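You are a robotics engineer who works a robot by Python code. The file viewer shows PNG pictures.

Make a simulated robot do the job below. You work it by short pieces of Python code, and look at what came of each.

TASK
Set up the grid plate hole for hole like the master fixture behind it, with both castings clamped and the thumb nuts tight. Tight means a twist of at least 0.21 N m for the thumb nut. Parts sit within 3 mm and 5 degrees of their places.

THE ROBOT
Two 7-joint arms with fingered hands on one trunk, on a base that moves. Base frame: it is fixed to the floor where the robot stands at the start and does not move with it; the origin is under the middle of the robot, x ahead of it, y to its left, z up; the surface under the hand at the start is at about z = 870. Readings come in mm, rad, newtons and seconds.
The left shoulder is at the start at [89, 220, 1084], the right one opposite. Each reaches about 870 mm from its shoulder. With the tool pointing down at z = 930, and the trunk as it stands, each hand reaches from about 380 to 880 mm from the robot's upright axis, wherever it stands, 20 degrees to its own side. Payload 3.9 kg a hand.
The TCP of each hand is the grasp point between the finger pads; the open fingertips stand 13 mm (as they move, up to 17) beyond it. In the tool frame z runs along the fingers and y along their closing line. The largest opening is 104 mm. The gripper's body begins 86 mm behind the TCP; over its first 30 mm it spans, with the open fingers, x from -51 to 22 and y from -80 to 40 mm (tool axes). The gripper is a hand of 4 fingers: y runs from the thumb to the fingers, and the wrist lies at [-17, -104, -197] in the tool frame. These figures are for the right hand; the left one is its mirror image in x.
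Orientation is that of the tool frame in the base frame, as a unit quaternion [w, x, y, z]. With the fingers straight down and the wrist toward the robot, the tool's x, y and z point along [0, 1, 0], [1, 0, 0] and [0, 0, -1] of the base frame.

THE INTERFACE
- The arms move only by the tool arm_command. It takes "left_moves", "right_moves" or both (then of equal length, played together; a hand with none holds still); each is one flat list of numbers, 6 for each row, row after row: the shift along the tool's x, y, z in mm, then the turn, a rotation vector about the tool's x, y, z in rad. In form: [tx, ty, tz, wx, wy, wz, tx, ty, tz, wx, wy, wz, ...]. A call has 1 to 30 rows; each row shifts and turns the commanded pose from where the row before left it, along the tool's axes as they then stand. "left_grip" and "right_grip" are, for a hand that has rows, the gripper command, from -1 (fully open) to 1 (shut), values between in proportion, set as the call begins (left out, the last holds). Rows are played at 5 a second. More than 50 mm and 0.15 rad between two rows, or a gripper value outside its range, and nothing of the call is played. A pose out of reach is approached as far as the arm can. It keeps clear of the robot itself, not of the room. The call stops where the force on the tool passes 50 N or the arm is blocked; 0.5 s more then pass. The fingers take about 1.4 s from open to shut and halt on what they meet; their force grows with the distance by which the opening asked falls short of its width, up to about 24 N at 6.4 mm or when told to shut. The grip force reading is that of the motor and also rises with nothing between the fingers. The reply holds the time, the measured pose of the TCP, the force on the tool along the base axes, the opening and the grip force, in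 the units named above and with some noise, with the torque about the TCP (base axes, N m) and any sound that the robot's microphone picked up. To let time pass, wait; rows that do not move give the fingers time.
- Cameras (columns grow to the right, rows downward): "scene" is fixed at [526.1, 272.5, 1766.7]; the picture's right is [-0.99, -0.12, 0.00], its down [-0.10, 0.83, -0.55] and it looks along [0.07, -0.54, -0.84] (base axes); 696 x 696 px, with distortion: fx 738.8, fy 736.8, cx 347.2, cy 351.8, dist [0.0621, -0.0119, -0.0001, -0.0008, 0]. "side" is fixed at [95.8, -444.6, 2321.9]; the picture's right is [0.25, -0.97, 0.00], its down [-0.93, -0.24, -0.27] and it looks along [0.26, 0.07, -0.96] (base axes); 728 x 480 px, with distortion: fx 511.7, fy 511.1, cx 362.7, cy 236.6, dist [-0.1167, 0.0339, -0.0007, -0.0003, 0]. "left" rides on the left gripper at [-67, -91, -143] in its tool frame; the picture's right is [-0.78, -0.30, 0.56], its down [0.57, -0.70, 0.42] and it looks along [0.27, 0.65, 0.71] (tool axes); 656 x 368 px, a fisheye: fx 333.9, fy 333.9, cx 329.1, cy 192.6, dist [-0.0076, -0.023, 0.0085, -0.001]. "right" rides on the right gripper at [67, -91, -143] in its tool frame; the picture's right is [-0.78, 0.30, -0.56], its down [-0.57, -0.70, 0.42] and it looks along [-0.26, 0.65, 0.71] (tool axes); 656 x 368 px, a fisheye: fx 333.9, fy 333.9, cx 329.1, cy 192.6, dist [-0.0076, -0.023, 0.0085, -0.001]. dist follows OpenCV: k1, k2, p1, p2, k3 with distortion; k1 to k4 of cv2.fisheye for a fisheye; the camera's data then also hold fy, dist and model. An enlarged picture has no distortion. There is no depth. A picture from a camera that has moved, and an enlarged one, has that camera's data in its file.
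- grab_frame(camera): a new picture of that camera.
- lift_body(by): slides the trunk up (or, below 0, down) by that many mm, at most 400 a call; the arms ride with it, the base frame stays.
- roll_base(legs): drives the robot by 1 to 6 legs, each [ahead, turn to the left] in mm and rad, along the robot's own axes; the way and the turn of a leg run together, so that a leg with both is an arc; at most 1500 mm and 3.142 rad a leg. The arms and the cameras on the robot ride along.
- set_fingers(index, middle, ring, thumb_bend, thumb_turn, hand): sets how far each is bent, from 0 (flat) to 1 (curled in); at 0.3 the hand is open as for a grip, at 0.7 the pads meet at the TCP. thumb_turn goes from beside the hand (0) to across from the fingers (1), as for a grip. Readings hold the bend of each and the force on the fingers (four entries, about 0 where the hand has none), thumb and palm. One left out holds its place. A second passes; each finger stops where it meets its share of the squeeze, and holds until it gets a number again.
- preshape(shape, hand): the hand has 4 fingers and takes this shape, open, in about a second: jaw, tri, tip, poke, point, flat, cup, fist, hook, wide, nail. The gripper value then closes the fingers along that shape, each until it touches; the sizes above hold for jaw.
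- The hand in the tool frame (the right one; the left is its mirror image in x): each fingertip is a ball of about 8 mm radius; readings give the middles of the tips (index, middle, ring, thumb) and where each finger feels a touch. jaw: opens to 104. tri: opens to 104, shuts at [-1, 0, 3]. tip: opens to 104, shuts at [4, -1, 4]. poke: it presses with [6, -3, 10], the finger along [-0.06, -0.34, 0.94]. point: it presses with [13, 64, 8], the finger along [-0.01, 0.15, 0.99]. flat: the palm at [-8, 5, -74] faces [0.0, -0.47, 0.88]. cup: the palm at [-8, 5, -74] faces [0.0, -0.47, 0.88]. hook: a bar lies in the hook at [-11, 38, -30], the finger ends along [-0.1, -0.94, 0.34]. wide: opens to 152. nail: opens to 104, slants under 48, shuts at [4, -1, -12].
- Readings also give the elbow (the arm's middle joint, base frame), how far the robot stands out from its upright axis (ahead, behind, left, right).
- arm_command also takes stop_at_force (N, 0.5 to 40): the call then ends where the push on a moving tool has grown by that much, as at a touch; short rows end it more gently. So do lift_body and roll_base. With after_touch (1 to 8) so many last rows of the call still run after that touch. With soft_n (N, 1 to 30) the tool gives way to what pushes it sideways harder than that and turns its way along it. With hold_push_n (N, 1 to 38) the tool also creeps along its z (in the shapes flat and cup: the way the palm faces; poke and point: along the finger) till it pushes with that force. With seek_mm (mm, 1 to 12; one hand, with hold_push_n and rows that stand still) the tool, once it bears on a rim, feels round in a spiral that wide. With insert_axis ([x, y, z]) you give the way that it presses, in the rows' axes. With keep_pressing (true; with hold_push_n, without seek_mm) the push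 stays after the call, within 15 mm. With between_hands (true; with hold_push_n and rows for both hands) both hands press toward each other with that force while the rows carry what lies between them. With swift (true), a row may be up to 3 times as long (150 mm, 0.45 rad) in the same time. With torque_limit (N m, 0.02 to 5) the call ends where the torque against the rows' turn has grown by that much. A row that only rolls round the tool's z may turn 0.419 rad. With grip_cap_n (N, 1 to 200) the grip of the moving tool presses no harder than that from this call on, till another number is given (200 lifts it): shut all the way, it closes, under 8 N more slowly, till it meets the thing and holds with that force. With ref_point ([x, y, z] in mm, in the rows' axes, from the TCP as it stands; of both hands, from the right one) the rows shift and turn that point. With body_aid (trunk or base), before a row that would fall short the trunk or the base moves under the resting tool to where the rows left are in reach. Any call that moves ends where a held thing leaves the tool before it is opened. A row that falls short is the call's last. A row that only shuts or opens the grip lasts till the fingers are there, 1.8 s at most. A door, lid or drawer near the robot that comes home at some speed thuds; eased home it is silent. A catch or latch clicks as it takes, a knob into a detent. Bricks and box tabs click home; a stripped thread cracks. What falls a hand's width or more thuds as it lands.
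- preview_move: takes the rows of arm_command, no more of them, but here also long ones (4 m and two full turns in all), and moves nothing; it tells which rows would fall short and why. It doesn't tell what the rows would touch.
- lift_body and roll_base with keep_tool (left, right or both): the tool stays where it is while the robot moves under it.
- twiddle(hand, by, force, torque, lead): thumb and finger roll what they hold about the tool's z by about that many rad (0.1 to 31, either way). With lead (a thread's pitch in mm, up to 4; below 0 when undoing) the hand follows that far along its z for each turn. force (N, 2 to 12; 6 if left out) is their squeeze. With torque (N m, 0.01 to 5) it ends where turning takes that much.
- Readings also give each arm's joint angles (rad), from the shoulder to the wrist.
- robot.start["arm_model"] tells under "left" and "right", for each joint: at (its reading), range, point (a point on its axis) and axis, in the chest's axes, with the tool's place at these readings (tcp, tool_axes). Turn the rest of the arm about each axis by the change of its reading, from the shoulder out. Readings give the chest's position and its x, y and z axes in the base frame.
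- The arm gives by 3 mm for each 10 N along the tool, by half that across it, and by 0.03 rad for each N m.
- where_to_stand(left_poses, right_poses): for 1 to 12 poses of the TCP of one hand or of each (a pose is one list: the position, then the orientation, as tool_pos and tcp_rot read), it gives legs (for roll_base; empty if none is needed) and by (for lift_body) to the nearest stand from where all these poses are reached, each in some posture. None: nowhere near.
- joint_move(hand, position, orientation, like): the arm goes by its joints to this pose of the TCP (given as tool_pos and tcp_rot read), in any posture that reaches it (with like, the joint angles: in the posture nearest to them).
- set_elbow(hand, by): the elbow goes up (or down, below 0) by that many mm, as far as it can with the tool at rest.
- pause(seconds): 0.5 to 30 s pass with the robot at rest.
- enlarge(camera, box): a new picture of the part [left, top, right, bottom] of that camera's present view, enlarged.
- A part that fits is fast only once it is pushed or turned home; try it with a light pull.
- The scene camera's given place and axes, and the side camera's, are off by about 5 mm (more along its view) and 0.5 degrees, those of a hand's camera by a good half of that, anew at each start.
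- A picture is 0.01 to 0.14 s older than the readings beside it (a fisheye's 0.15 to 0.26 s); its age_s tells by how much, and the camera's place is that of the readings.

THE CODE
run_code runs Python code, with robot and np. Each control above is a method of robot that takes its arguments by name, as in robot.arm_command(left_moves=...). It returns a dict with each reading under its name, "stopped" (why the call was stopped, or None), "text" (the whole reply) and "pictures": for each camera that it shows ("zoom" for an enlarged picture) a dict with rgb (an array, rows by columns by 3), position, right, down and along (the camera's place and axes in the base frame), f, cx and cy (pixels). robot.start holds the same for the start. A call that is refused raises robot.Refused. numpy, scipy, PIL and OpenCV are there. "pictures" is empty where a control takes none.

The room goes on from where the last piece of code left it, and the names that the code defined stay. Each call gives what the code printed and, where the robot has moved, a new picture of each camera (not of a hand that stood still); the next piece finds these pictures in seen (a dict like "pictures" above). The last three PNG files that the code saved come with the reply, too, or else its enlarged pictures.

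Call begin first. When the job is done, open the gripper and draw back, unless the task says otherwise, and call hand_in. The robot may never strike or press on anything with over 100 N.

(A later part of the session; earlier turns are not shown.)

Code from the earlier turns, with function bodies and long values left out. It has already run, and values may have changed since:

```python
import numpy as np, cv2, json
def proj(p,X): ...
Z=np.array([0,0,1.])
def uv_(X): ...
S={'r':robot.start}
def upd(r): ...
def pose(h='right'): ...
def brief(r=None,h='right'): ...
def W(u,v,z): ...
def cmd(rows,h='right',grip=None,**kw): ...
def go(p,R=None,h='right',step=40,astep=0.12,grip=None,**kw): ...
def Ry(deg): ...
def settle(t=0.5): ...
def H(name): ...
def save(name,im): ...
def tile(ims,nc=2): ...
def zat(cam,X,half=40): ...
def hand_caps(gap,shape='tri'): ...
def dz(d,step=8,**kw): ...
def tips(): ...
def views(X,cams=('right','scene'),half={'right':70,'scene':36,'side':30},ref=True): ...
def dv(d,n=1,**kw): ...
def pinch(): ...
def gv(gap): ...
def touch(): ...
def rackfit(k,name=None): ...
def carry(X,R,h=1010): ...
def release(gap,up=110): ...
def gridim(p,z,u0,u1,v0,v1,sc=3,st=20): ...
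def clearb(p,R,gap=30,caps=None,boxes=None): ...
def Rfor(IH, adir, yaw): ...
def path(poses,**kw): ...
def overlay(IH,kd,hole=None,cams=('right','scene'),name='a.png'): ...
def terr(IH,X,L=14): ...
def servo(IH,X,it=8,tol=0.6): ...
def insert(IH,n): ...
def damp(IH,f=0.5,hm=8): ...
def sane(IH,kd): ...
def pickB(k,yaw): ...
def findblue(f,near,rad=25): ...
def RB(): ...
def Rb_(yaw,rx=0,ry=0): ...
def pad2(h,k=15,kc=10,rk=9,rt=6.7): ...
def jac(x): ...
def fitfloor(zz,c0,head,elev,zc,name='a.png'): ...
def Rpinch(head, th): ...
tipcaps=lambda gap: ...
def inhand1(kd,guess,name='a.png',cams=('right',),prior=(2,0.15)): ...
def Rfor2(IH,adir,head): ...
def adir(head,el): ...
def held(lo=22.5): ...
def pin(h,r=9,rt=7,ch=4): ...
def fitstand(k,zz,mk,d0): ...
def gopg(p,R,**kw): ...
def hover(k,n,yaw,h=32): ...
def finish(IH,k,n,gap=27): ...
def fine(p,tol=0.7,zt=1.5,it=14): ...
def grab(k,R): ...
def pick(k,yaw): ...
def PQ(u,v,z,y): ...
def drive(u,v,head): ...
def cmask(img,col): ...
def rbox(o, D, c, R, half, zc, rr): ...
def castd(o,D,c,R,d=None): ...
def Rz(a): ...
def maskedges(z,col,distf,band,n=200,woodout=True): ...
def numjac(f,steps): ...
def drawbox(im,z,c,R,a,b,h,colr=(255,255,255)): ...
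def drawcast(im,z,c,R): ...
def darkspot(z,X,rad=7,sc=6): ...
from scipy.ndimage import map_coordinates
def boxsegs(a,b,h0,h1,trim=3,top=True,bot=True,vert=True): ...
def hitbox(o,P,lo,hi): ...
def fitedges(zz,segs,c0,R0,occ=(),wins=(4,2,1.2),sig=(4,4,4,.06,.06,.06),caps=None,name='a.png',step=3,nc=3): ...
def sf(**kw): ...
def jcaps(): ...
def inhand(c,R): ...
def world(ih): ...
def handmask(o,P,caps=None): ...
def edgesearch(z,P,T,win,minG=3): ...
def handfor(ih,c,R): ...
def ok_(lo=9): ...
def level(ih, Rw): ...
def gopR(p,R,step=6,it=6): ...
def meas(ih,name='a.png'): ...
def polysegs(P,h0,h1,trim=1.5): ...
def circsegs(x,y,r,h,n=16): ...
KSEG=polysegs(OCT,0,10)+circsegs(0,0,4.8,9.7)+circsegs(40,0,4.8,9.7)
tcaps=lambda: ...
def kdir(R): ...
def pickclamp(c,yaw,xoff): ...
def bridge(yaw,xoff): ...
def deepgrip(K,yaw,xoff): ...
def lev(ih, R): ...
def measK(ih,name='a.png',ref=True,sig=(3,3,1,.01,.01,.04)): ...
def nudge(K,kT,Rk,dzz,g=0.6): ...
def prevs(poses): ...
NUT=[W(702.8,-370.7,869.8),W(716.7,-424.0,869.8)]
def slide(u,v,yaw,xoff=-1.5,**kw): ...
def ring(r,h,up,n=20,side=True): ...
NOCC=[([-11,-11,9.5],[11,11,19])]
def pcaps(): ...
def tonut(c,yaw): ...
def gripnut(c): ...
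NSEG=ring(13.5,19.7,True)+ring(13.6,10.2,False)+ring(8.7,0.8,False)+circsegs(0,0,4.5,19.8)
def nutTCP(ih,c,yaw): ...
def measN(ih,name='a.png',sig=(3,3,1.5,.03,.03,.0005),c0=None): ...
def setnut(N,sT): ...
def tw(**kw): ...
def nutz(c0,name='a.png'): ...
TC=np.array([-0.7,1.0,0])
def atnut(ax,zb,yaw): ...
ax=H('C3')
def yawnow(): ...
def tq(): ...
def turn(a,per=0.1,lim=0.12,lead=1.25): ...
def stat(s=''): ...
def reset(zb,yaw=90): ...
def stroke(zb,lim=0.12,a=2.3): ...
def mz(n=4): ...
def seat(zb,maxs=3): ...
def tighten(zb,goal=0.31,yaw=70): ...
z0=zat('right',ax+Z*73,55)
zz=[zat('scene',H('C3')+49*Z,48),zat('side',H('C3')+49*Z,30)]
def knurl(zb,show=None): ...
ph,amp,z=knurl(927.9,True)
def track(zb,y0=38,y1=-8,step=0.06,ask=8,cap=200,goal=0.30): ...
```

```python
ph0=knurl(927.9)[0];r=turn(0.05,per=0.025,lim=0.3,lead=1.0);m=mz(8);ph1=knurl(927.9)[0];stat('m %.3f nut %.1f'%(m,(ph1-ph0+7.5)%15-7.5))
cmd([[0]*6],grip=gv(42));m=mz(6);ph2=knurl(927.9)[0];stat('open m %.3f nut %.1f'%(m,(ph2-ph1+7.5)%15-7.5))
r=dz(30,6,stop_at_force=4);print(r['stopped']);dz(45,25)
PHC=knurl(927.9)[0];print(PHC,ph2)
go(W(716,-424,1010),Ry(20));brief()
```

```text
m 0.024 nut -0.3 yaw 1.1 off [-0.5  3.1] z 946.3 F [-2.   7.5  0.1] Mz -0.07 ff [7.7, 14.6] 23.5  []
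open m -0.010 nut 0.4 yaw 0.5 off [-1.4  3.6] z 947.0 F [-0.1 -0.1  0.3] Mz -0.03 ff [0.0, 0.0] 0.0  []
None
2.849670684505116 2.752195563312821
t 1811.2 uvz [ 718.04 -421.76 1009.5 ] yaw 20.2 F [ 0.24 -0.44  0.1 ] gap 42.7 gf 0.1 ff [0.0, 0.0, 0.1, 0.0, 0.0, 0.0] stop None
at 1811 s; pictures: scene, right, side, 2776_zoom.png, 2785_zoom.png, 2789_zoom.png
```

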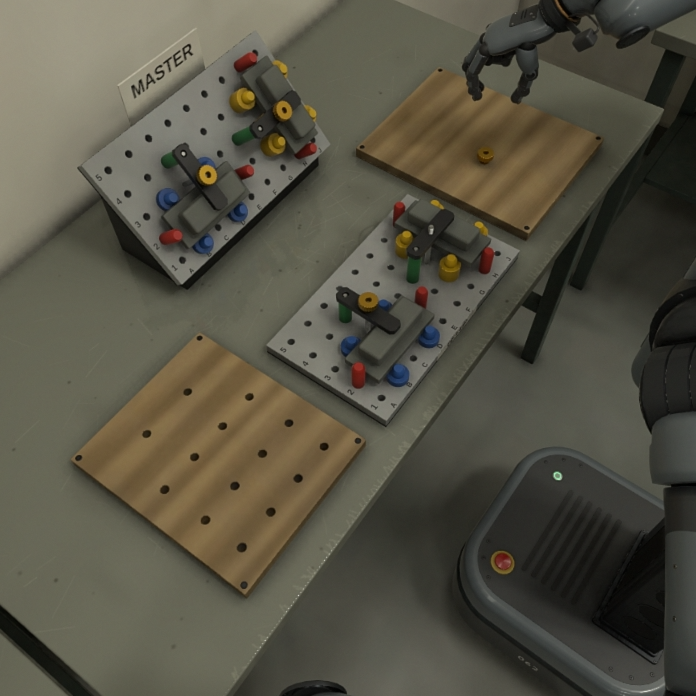

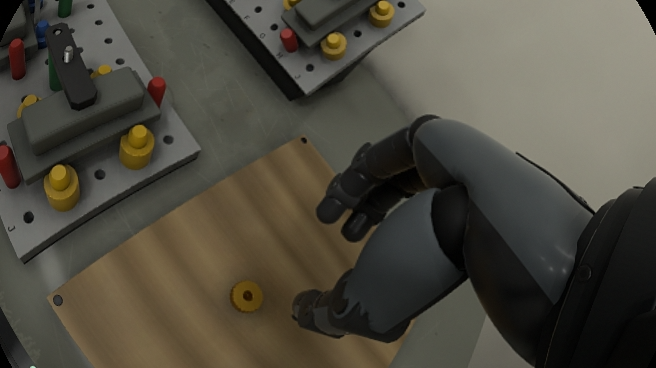

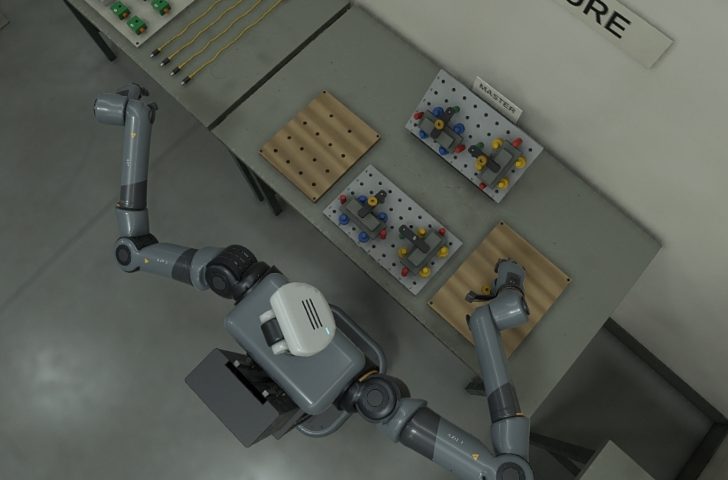

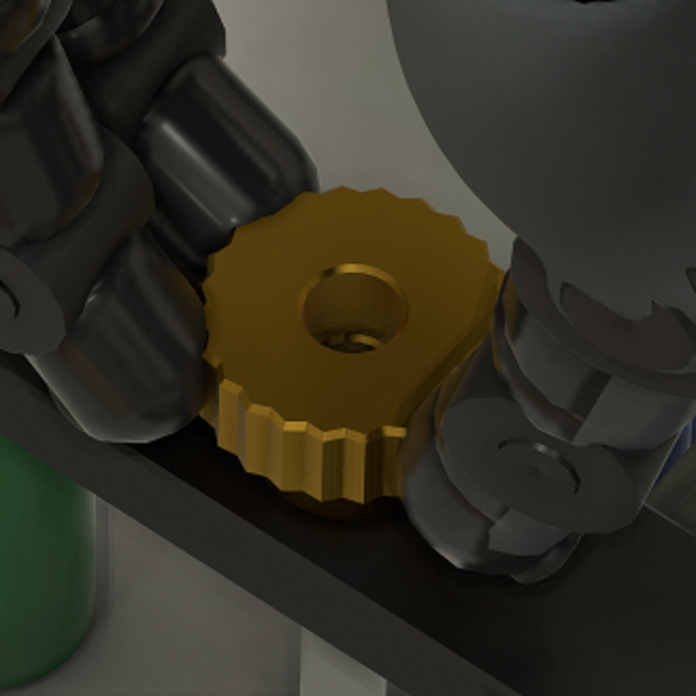

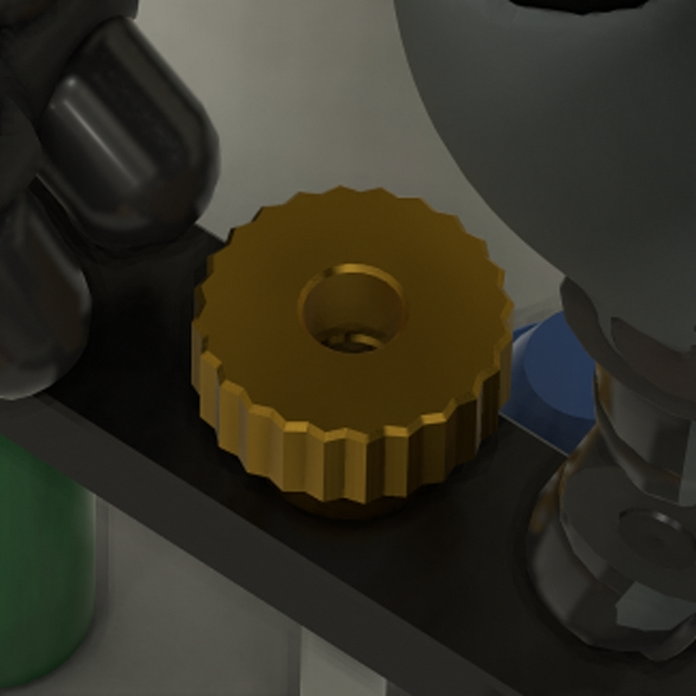

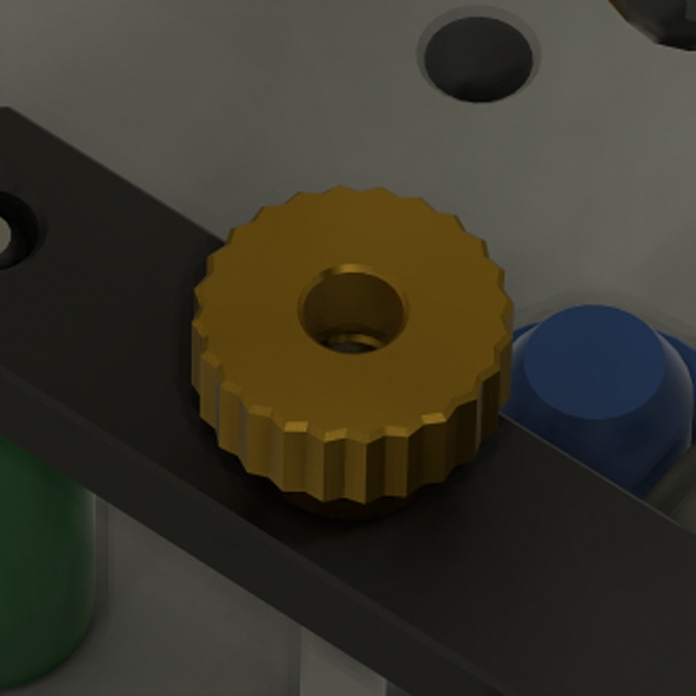

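```python
def pcaps(): return hand_caps(S['r']['right_finger_gap'])
c=NUT[1];R=Ry(20);T=c-R@TC;T[2]=888.1
if prevs([(T+Z*50,R),(T,R)]):
    go(T+Z*50,R);gopR(T+Z*22,R,step=8);r=go(T,R,step=4,stop_at_force=3);print(r['stopped']);fine(T,tol=0.6,zt=0.8,it=8);brief()
    r=cmd([[0]*6],grip=gv(15),grip_cap_n=12);settle(0.8);brief();tips();touch()
    pg,Rg=pose()
    if S['r']['right_grip_force']>6:
        r=dz(12,2);r=upd(robot.pause(seconds=3));brief();tips();touch();print(r['right_mean force'])
    c0=c+pose()[0]-pg
    zz=[zat('scene',c0+10*Z,20),zat('right',c0+10*Z,50)]
    N=fitedges(zz,NSEG,c0,Rz(0),NOCC,wins=(2.5,1.5,1),caps=pcaps(),step=2,sig=(3,3,2,.03,.03,.0005))
    IHN=inhand(*N);print('in hand',IHN[0],IHN[1][:,2])
```

```text
2 every row is in reach
None
t 1826.5 uvz [ 714.77 -424.12  887.6 ] yaw 19.9 F [ 0.35  0.19 -0.4 ] gap 42.7 gf 0.0 ff [0.1, 0.0, 0.1, 0.1, 0.0, 0.0] stop None
t 1828.6 uvz [ 714.77 -424.12  887.4 ] yaw 19.9 F [-0.1   0.18  0.4 ] gap 23.7 gf 12.4 ff [5.4, 4.7, 0.0, 0.0, 9.8, 0.1] stop None
[[8.7, 19.3, 2.7], [-10.5, 18.5, 2.6], [-30.4, -4.2, -64.0], [0.1, -18.2, 2.1]]
['right_touch: [[5.7, 15.3, 2.9], [-8.3, 12.7, 3.5], -, [0.9, -11.4, 1.9]]']
t 1833.1 uvz [ 714.67 -423.94  898.  ] yaw 19.9 F [ 0.33 -0.39  0.  ] gap 23.7 gf 12.3 ff [5.3, 4.7, 0.1, 0.1, 9.8, 0.1] stop None
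[[8.7, 19.3, 2.7], [-10.5, 18.5, 2.6], [-30.4, -4.2, -64.0], [0.1, -18.2, 2.1]]
['right_touch: [[6.0, 14.1, 3.3], [-7.6, 13.4, 3.3], -, [0.7, -12.3, 1.6]]']
[0.01, 0.04, -0.43]
fit n [104, 84] med 0.29 c [ 716.87 -423.33  882.72] dir 0.00 tilt [ 0.44 -0.58]
in hand [-0.09  2.19 15.29] [-0.02  0.01 -1.  ]
at 1833 s; pictures: scene, right, side, a.png
```

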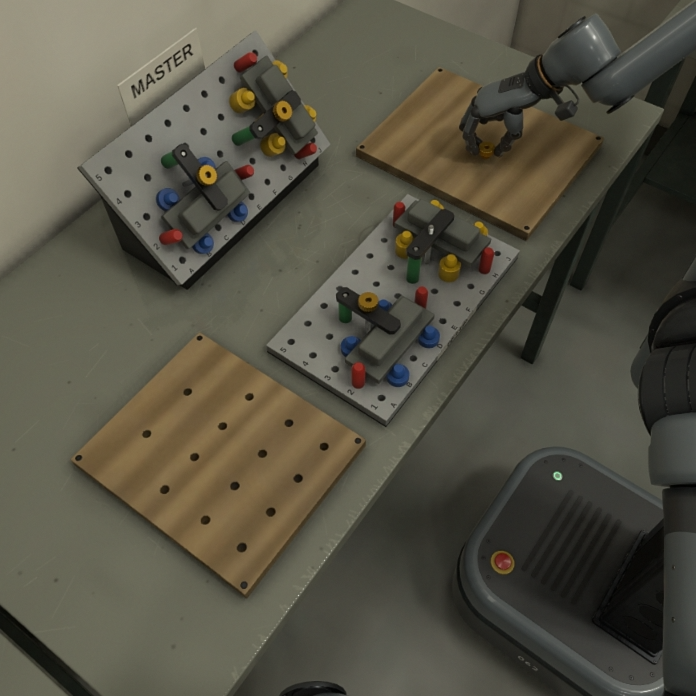

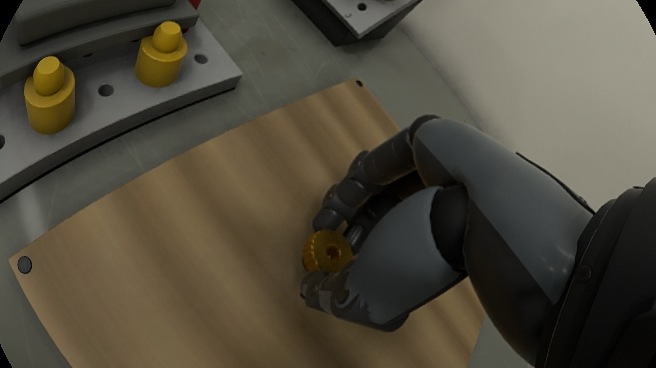

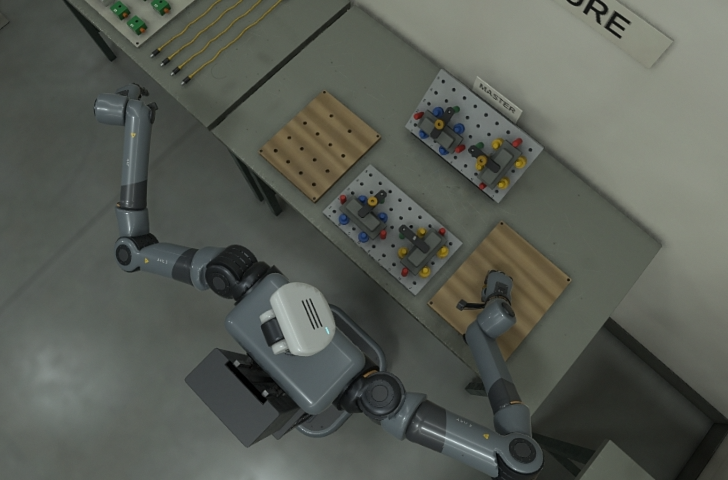

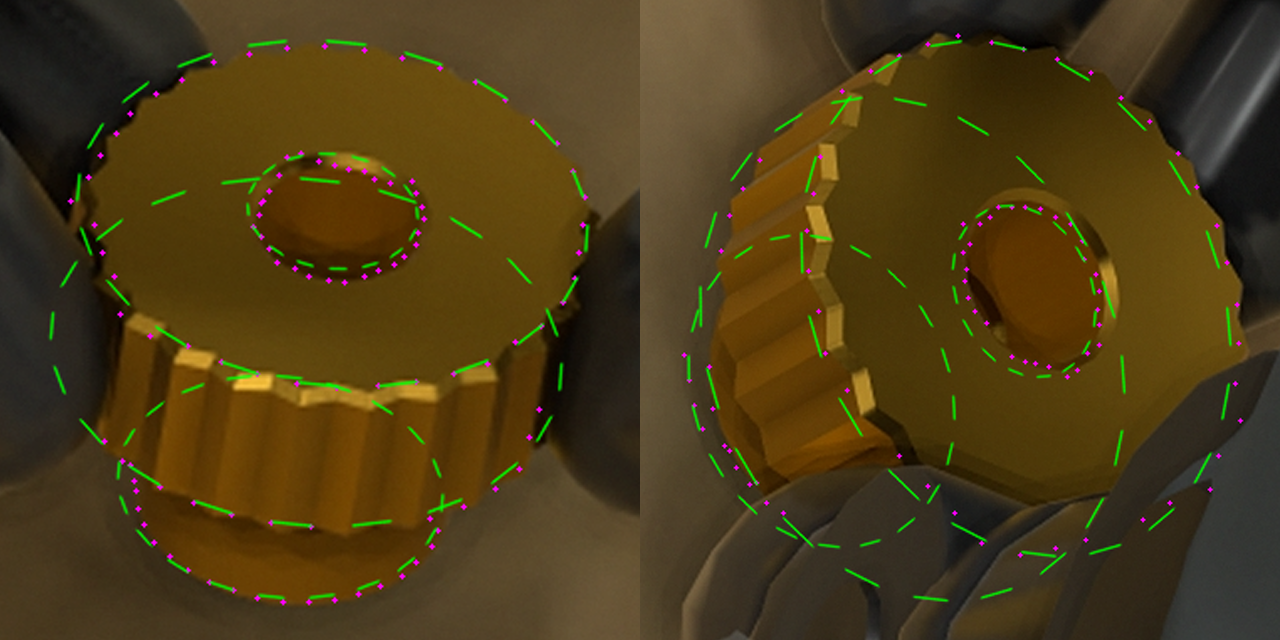

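```python
IHN=(np.array([-0.5,1.5,16.5]),pose()[1].T@Rz(0))
ax=H('G3');sT=ax+83*Z
pT,RT=nutTCP(IHN,sT,20)
p,R=pose()
if prevs([(p+Z*110,R),(pT+Z*40,RT),(pT,RT)]):
    go(p+Z*110,step=10)
    if ok_(7): go(pT+Z*40,RT,step=18)
    if ok_(7): gopR(pT+Z*6,RT,step=6)
brief();touch()
N=measN(IHN,sig=(3,3,2,.05,.05,.0005));print('stud',uv_(sT))
N=measN(IHN,sig=(3,3,2,.05,.05,.0005),c0=N[0])
```

```text
5 every row is in reach
t 1846.6 uvz [ 674.74 -179.06  976.4 ] yaw 20.0 F [ 0.57 -0.83 -0.6 ] gap 23.2 gf 12.0 ff [5.6, 4.1, 0.0, 0.1, 9.3, 0.0] stop None
['right_touch: [[6.1, 14.6, 2.5], [-8.1, 14.1, 3.9], -, [0.5, -11.7, 2.4]]']
refine 15 mean err [ 0.14 -0.8 ] dx [-1.35 -0.58 -0.43] [ 2.96 -2.59 -5.64] res 0.60
fit n [103, 89] med 0.19 c [ 677.12 -178.03  958.29] dir 0.05 tilt [ 2.43 -2.39]
pred [ 676.33 -178.99  959.9 ]
stud [ 675.76 -178.69  952.81]
refine 15 mean err [ 0.13 -0.79] dx [-1.35 -0.53 -0.45] [ 2.83 -2.68 -5.72] res 0.60
fit n [103, 89] med 0.18 c [ 677.16 -178.04  958.23] dir 0.05 tilt [ 2.3  -2.47]
pred [ 676.33 -178.99  959.9 ]
at 1847 s; pictures: scene, right, side, a.png
```

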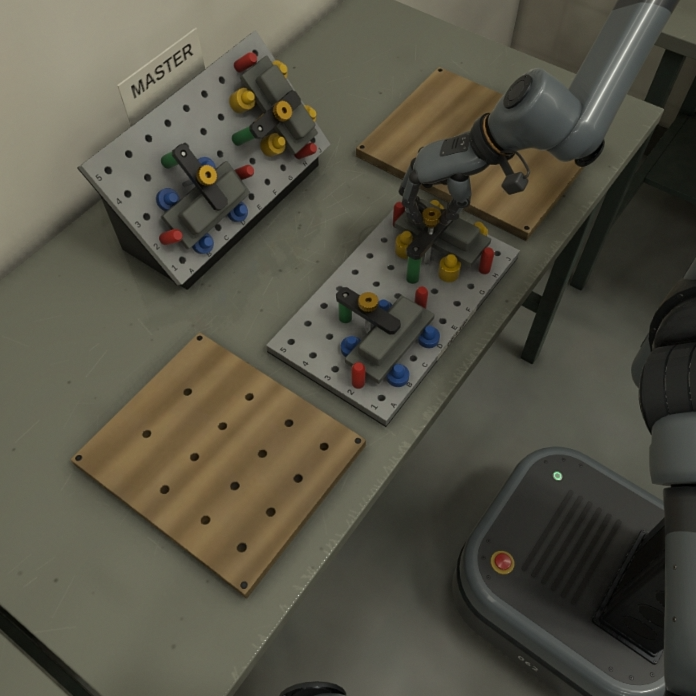

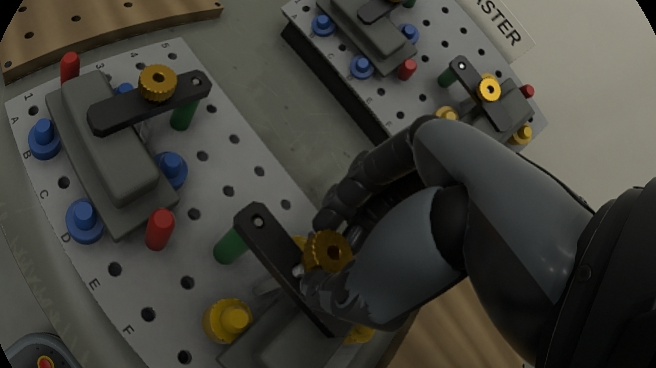

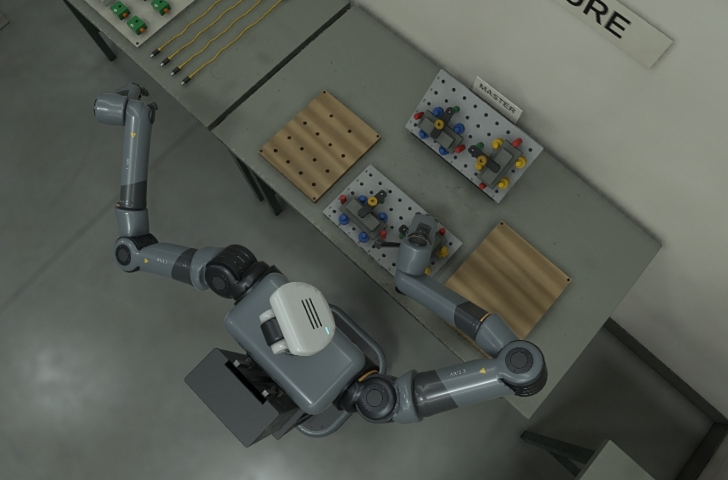

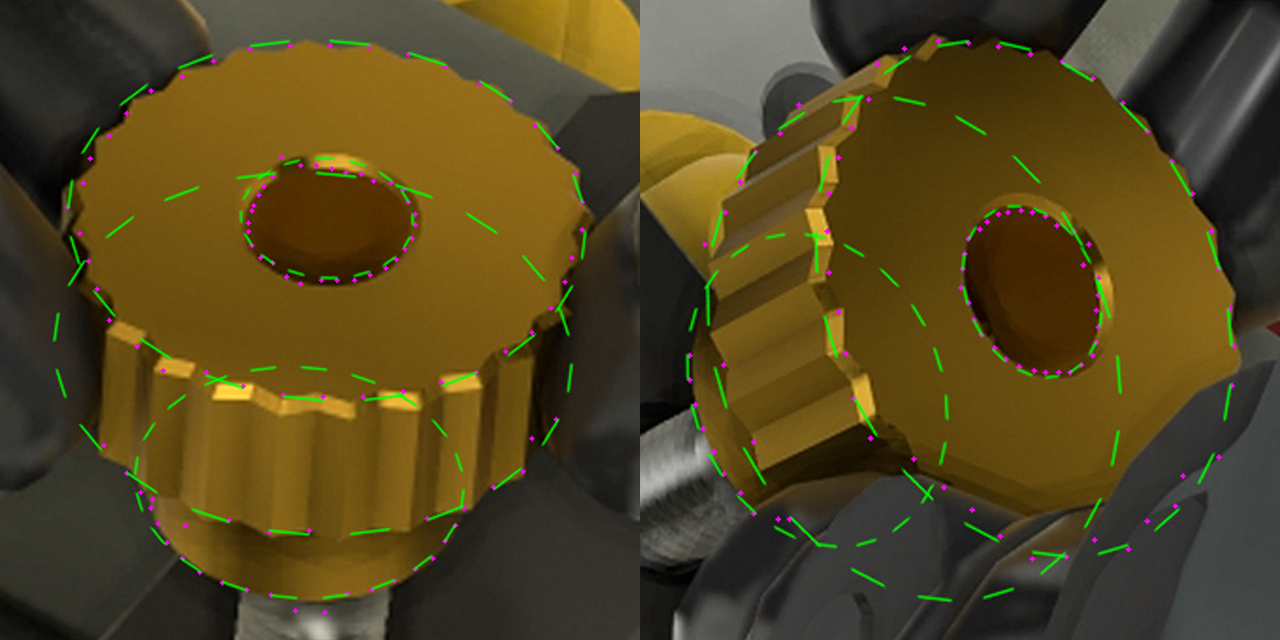

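```python
IHN=inhand(*N);p,R=pose();a=N[1][:,2];rv=np.cross(a,Z)*0.85
cmd([[0,0,0]+list(R.T@rv/2)]*2,ref_point=[float(x) for x in IHN[0]]);settle()
_measN=measN
def measN(ih,name='a.png',sig=(3,3,2,.05,.05,.0005),c0=None): return _measN(ih,name,sig,c0)
N=measN(IHN)
N=setnut(N,sT)
```

```text
refine 15 mean err [-1.7  -0.38] dx [ 1.23 -0.46  0.07] [-1.58 -0.12 -0.73] res 0.40
fit n [101, 86] med 0.19 c [ 676.95 -178.66  957.67] dir 0.00 tilt [ 0.67 -0.71]
pred [ 677.06 -179.07  956.98]
refine 15 mean err [-1.07 -0.51] dx [-0.07 -0.33  0.09] [-1.24 -1.98 -1.39] res 0.41
fit n [101, 88] med 0.19 c [ 675.31 -178.26  954.15] dir 0.01 tilt [ 0.9  -0.65]
pred [ 675.12 -177.62  954.28]
refine 15 mean err [-0.34 -0.43] dx [ 0.17 -0.1  -0.46] [-0.84 -0.34 -0.84] res 0.51
fit n [101, 90] med 0.19 c [ 676.09 -178.61  955.27] dir 0.00 tilt [ 0.64 -0.87]
pred [ 676.06 -178.7   954.38]
stopped in row 12 (right hand): the force on the tool changed by as much as was asked; the commanded pose now lies on the row's line, as far along as the tool got
t 1853.7 uvz [ 673.19 -179.79  964.4 ] yaw 20.0 F [ 0.22 -1.02 -1.  ] gap 22.6 gf 8.5 ff [3.3, 3.5, 0.1, 0.0, 6.3, 0.0] stop None
[-0.56, -0.6, -1.31] [0.02, 0.0, -0.01]
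['right_touch: [[6.4, 14.4, 3.3], [-6.3, 12.8, 3.9], -, [0.6, -12.4, 2.5]]']
refine 15 mean err [ 0.21 -0.22] dx [-0.18 -0.21 -0.19] [-0.21  0.11  1.27] res 0.38
fit n [102, 88] med 0.19 c [ 676.09 -179.02  946.45] dir 0.01 tilt [ 0.61 -1.29]
pred [ 676.13 -179.46  946.28]
at 1854 s; pictures: scene, right, side, a.png
```

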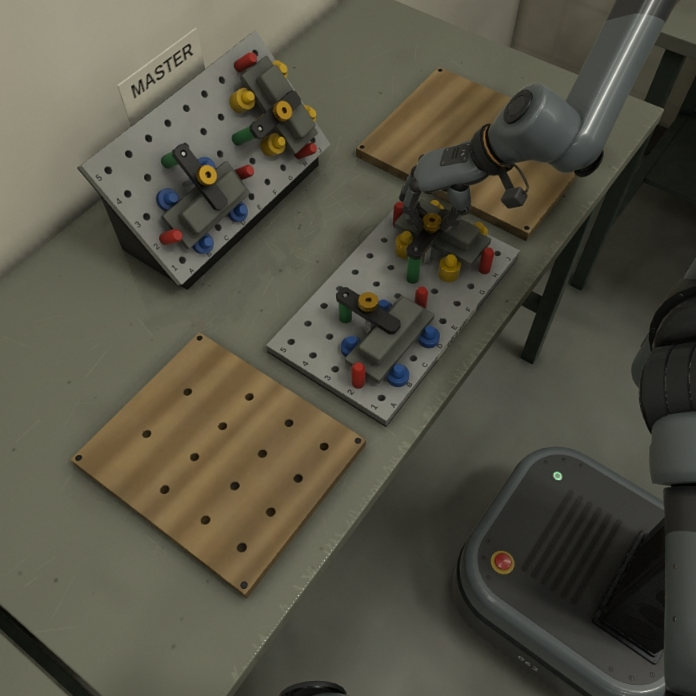

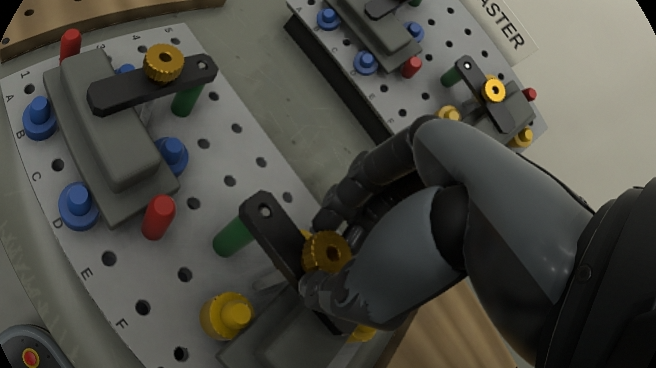

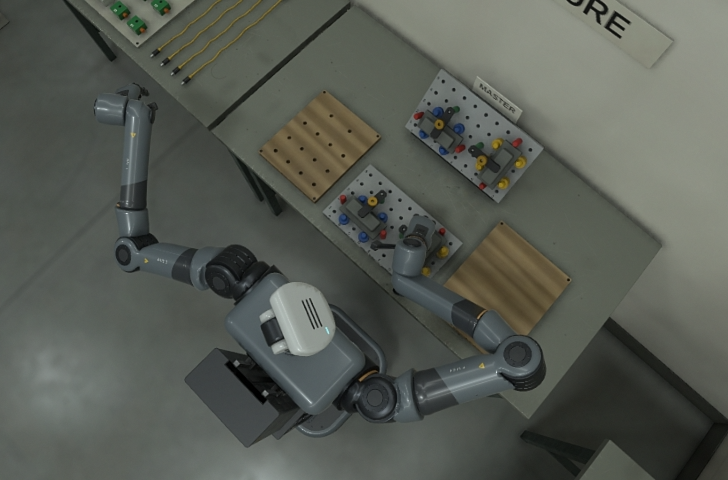

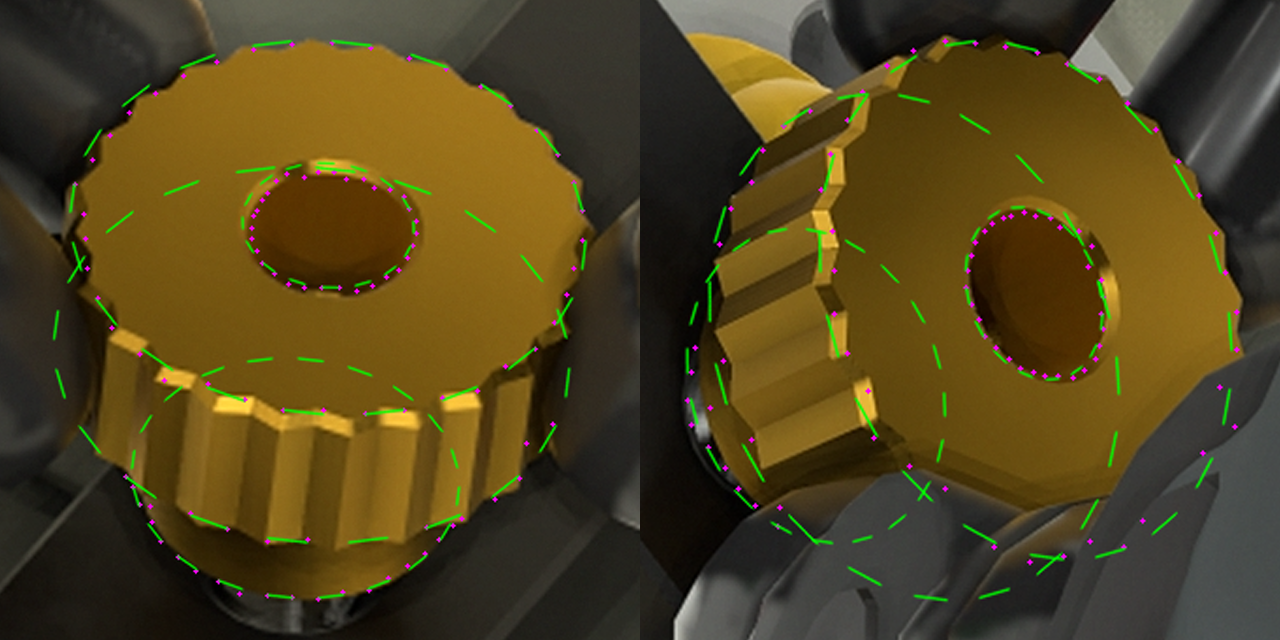

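```python
zb=946.2
print(prevs([atnut(ax,zb,55),atnut(ax,zb,90),atnut(ax,zb,45),atnut(ax,zb,0),atnut(ax,zb,-45)]))
def stroke(zb,lim=0.12,a=2.3,push=0):
    if not reset(zb):return 'blocked'
    cmd([[0]*6],grip=gv(15),grip_cap_n=12);settle(0.5)
    if push:dz(-push,1);settle(0.5)
    stat('grip');r=turn(a,lim=lim);stat('turn');return r['stopped']
for k in range(4):
    s=stroke(zb,push=0.8 if k<2 else 0);zb-=0.4
    if s:break
print(s)
reset(zb,20);N=nutz(ax*[1,1,0]+Z*zb)
```

```text
10 every row is in reach
True
grip yaw 90.1 off [-0.5 -0.9] z 963.8 F [ 0.2 -0.4  2.1] Mz -0.01 ff [4.9, 4.6] 9.9  []
turn yaw -41.9 off [ 0.1 -0.6] z 964.5 F [-3.3 -0.4  1.2] Mz 0.04 ff [4.7, 5.1] 10.5  []
grip yaw 90.0 off [-0.1  1.4] z 963.9 F [-0.9  1.2  2.2] Mz 0.02 ff [6.9, 4.3] 9.8  []
turn yaw -41.8 off [ 0.8 -0.7] z 962.7 F [0.2 0.  0.1] Mz 0.03 ff [7.4, 4.6] 9.9  []
grip yaw 90.0 off [ 0.1 -0.3] z 964.2 F [-0.7 -0.3  0.4] Mz -0.04 ff [5.2, 4.1] 9.6  []
turn yaw -41.6 off [-0.9  0.3] z 963.6 F [-0.6 -1.1 -0.5] Mz 0.06 ff [5.7, 5.9] 9.8  []
grip yaw 89.6 off [-0.2  0.7] z 962.5 F [-0.5 -0.4  0.3] Mz -0.04 ff [4.7, 4.0] 9.4  []
turn yaw -42.2 off [-0.7 -1.1] z 962.9 F [-1.7 -1.   0.3] Mz 0.03 ff [5.0, 4.9] 9.8  []
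None
fit n [104, 93] med 0.19 c [ 676.16 -178.93  944.96] dir 0.00 tilt [ 0.01 -0.77]
at 1921 s; pictures: scene, right, side, a.png
```

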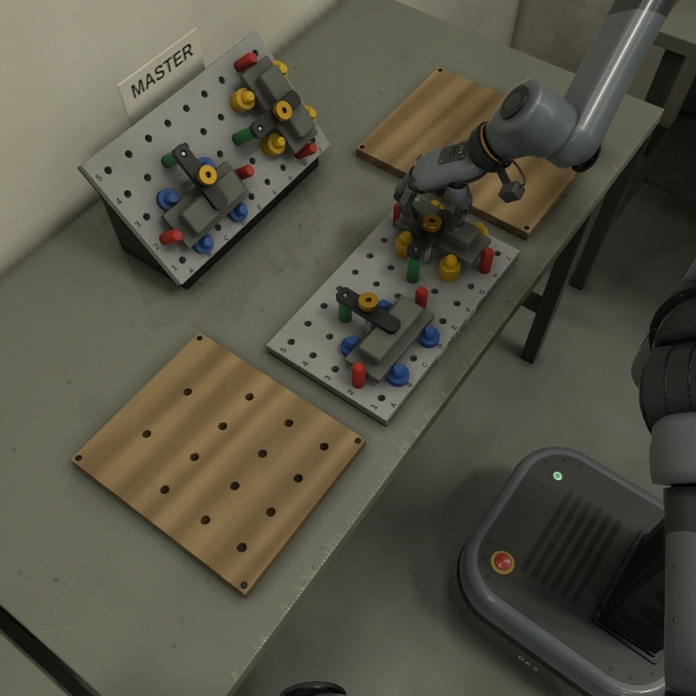

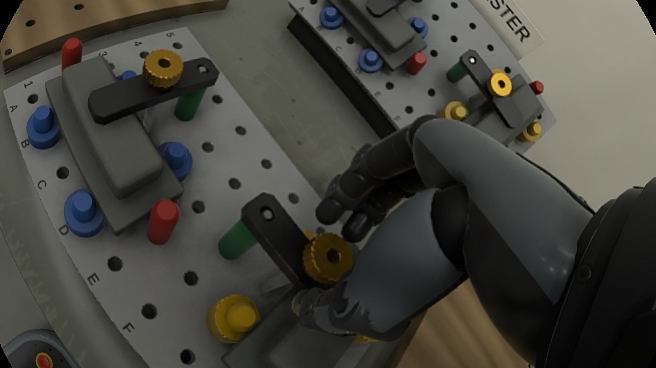

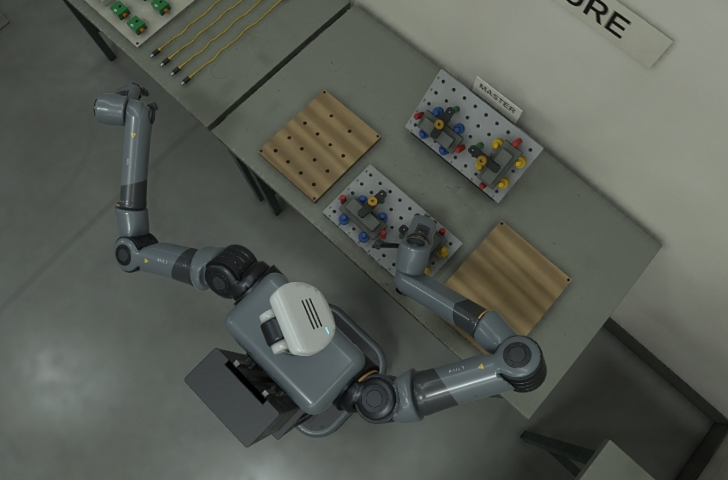

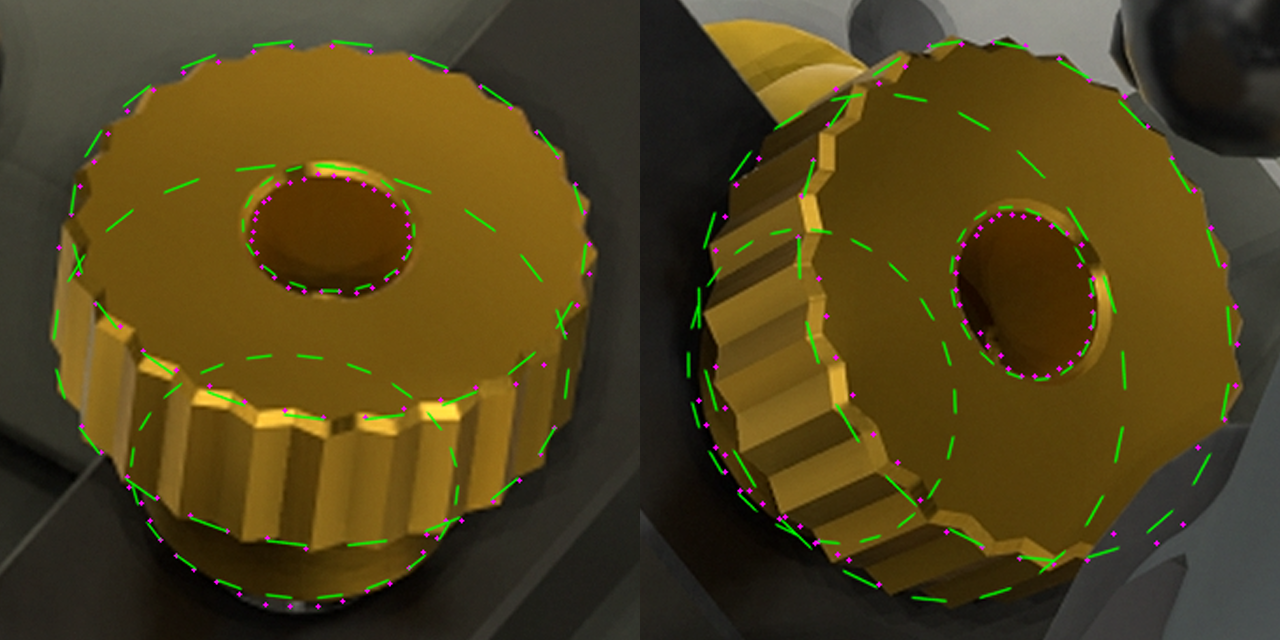

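```python
zb=945.0
for k in range(6):
    s=stroke(zb);zb=max(941.9,zb-0.45)
    if s:break
print(s)
reset(zb,20);N=nutz(ax*[1,1,0]+Z*zb)
```

```text
grip yaw 90.3 off [ 0.4 -0.1] z 964.2 F [ 0.5 -1.3  0.7] Mz 0.0 ff [4.9, 3.2] 9.6  []
turn yaw -41.9 off [-1.1 -0.3] z 963.2 F [-2.7 -2.3  0.1] Mz 0.02 ff [5.7, 4.7] 9.1  []
grip yaw 90.0 off [-0.2  0.6] z 962.5 F [-0.5 -0.4  0.2] Mz 0.0 ff [4.2, 2.2] 6.6  []
turn yaw -41.6 off [-0.5  0.7] z 963.4 F [-1.6  1.6  0.4] Mz 0.0 ff [6.3, 4.3] 10.7  []
grip yaw 89.8 off [-0.2  1.1] z 961.7 F [-1.4  2.  -0.2] Mz -0.03 ff [7.4, 4.8] 10.1  []
turn yaw -41.8 off [0.1 0.6] z 962.2 F [ 0.  -2.6 -0.3] Mz -0.01 ff [6.8, 5.2] 10.7  []
grip yaw 90.0 off [0.2 0.2] z 962.3 F [-0.1  1.4  0.2] Mz -0.02 ff [6.4, 3.2] 7.8  []
turn yaw -42.1 off [-0.2 -1.4] z 961.4 F [-1.4 -1.8  0.3] Mz 0.06 ff [6.6, 5.0] 10.4  []
grip yaw 89.8 off [ 0.2 -0. ] z 961.8 F [ 0.7 -0.2 -0.2] Mz 0.02 ff [5.0, 5.3] 10.0  []
turn yaw -41.8 off [-0.3  0.1] z 961.5 F [-1.1  1.9  0. ] Mz 0.04 ff [5.1, 4.9] 10.9  []
grip yaw 90.0 off [ 1.  -1.2] z 961.2 F [ 0.6 -0.1  0.1] Mz -0.01 ff [3.9, 5.0] 9.1  []
turn yaw -41.7 off [ 0.4 -0.4] z 960.9 F [-2.6  1.5 -1.3] Mz -0.02 ff [4.1, 4.7] 10.2  []
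None
fit n [104, 93] med 0.25 c [ 676.02 -178.88  942.56] dir 0.00 tilt [ 0.13 -0.57]
at 2018 s; pictures: scene, side, a.png
```

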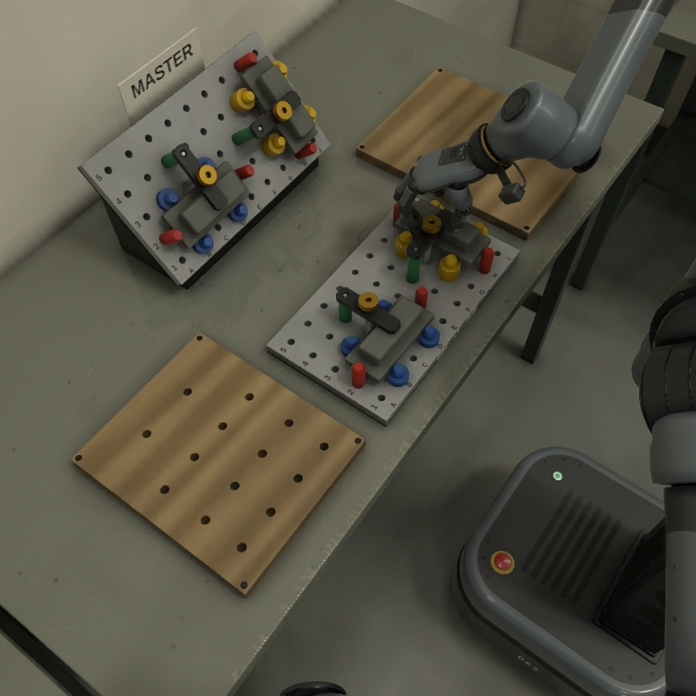

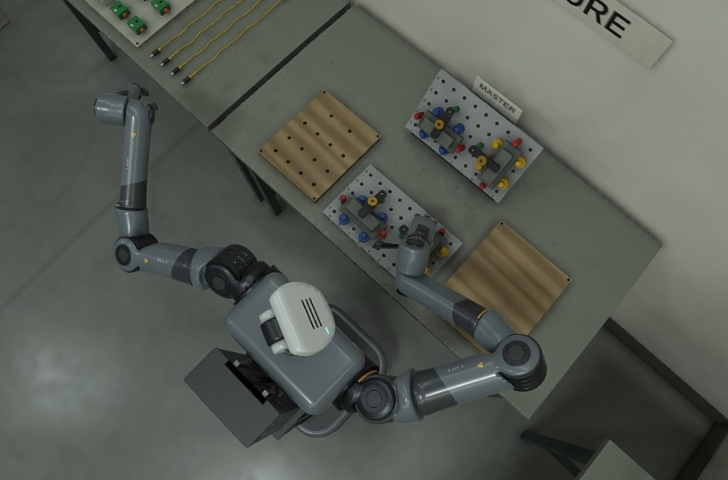

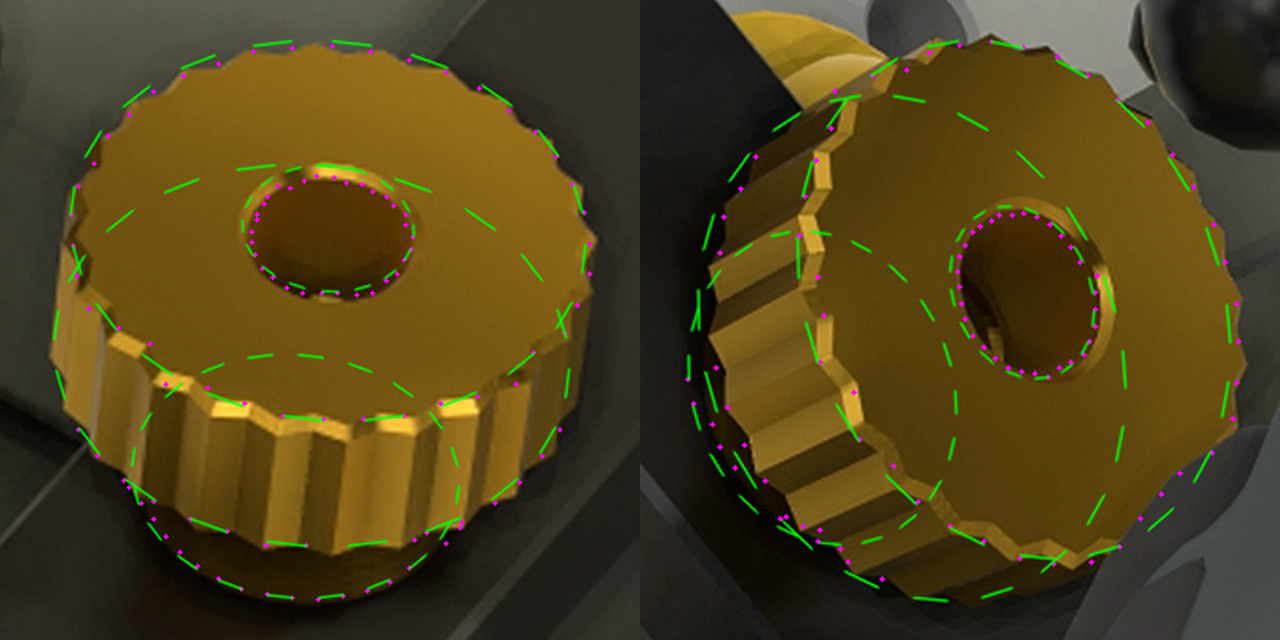

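```python
s=seat(942.0);print(s)
if s=='seated': L=track(941.9,y0=45,y1=-5)
```

```text
grip m0 -0.029 yaw 90.0 off [0.  0.4] z 959.1 F [-0.7 -1.7 -0.1] Mz -0.04 ff [5.7, 4.5] 11.4  []
m 0.025  yaw 73.2 off [-0.6 -0.4] z 960.5 F [-0.5 -0.4 -0.1] Mz 0.02 ff [6.1, 4.3] 10.0  []
m 0.029  yaw 55.8 off [-0.6 -0.6] z 960.0 F [ 0.4 -2.7  0.1] Mz 0.0 ff [8.0, 6.6] 15.1  []
m 0.033  yaw 38.4 off [ 0.3 -1.5] z 959.6 F [ 0.1 -2.7  0. ] Mz 0.05 ff [8.0, 6.7] 14.9  []
m 0.039  yaw 21.4 off [-0. -2.] z 959.7 F [ 0.6 -2.7 -0.1] Mz 0.05 ff [8.2, 7.5] 14.9  []
m 0.030  yaw 4.4 off [-0.1 -2.1] z 959.6 F [-1.5 -2.5 -0.4] Mz 0.02 ff [8.2, 6.9] 15.7  []
m 0.051  yaw -12.7 off [-0.3 -2.1] z 959.7 F [-1.4 -2.3  0.2] Mz 0.05 ff [8.4, 7.4] 15.2  []
m 0.036  yaw -30.3 off [ 0.6 -0.3] z 959.1 F [-1.8 -3.2 -0.5] Mz 0.04 ff [8.6, 7.9] 15.1  []
grip m0 0.006 yaw 90.4 off [-0.7  0.7] z 960.9 F [-1.   0.7 -0. ] Mz -0.01 ff [8.9, 8.9] 15.5  []
m 0.047  yaw 73.3 off [-0.2  0.3] z 960.2 F [-2.9  1.5 -0.2] Mz 0.06 ff [9.5, 9.2] 16.3  []
m -0.006  yaw 55.8 off [-0.7  0.5] z 961.8 F [-1.3  0.4  0. ] Mz 0.0 ff [8.3, 9.1] 16.2  []
m 0.075  yaw 38.7 off [0.5 0.8] z 960.6 F [-1.8  1.4 -0.3] Mz 0.05 ff [9.0, 8.3] 16.0  []
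m 0.070  yaw 21.7 off [ 0.3 -0.9] z 959.7 F [-0.1 -0.7  0. ] Mz 0.06 ff [8.7, 8.4] 15.5  []
m 0.170  yaw 4.5 off [ 0.4 -0.9] z 959.7 F [-0.2 -0.2  0.2] Mz 0.17 ff [8.7, 8.9] 16.2  []
seated
start amp 12.8
nut 0.9 amp 18 m -0.025 yaw 45.0 off [-0.   1.2] z 960.7 F [-0.3 -1.4 -0.4] Mz -0.02 ff [10.8, 12.0] 22.4  []
nut 0.6 amp 22 m 0.071 yaw 41.8 off [-0.1  1.3] z 960.7 F [-0.9 -0.1  0.2] Mz 0.05 ff [11.7, 11.8] 22.5  []
nut -1.4 amp 23 m 0.153 yaw 38.4 off [-0.   1.4] z 960.6 F [ 0.2 -0.7  0.4] Mz 0.16 ff [12.3, 11.5] 22.9  []
nut -6.7 amp 20 m 0.177 yaw 35.0 off [0.3 1.1] z 960.6 F [ 0.6 -1.1  0.4] Mz 0.18 ff [12.7, 10.4] 22.0  []
nut -9.1 amp 19 m 0.158 yaw 31.7 off [0.2 1.3] z 960.6 F [-0.3 -0.8  0.4] Mz 0.13 ff [12.4, 11.8] 22.8  []
nut -10.1 amp 17 m 0.171 yaw 28.3 off [0.8 1.1] z 961.0 F [2.  0.4 0.3] Mz 0.19 ff [13.7, 12.5] 20.8  []
nut -11.9 amp 16 m 0.139 yaw 24.7 off [0.9 1.6] z 961.3 F [ 0.1  1.8 -0.1] Mz 0.12 ff [11.6, 12.7] 20.3  []
nut -11.9 amp 15 m 0.159 yaw 21.6 off [1.2 1.7] z 961.4 F [0.7 2.7 0.1] Mz 0.14 ff [12.7, 13.2] 20.1  []
nut -14.2 amp 13 m 0.189 yaw 18.1 off [1.3 1.8] z 961.3 F [ 0.6  2.5 -0. ] Mz 0.18 ff [13.4, 13.1] 20.4  []
nut -18.3 amp 12 m 0.185 yaw 14.5 off [1.3 1.8] z 961.2 F [ 2.5  1.9 -0.1] Mz 0.19 ff [13.2, 13.4] 19.8  []
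nut -19.9 amp 11 m 0.219 yaw 11.2 off [0.5 2.1] z 960.6 F [1.  3.  0.2] Mz 0.18 ff [13.3, 14.2] 21.6  []
nut -22.3 amp 12 m 0.223 yaw 7.7 off [0.6 2.2] z 960.6 F [ 0.5  3.  -0.1] Mz 0.25 ff [13.2, 14.5] 21.9  []
nut -27.0 amp 11 m 0.221 yaw 4.1 off [0.9 2.1] z 960.6 F [1.8 1.9 0.1] Mz 0.22 ff [13.5, 14.0] 20.5  []
nut -29.0 amp 11 m 0.246 yaw 0.9 off [0.8 2.1] z 960.6 F [3.7 2.8 0.1] Mz 0.24 ff [14.2, 14.5] 20.2  []
nut -31.8 amp 11 m 0.263 yaw -2.5 off [1. 2.] z 960.6 F [ 2.8  4.6 -0.1] Mz 0.31 ff [14.4, 14.0] 20.7  []
nut -34.3 amp 8 m 0.273 yaw -6.0 off [1.1 2.5] z 960.1 F [ 2.   1.8 -0.1] Mz 0.28 ff [13.4, 14.4] 21.3  []
[[8.1, 14.8, 3.3], [-10.9, 17.2, 3.9], [-30.2, -4.4, -64.5], [-1.3, -19.4, 3.4]]
['right_touch: [[4.6, 11.0, 3.7], [-8.6, 12.7, 3.8], -, [-1.1, -14.2, 3.6]]']
at 2108 s; pictures: scene, right, side, a.png
```

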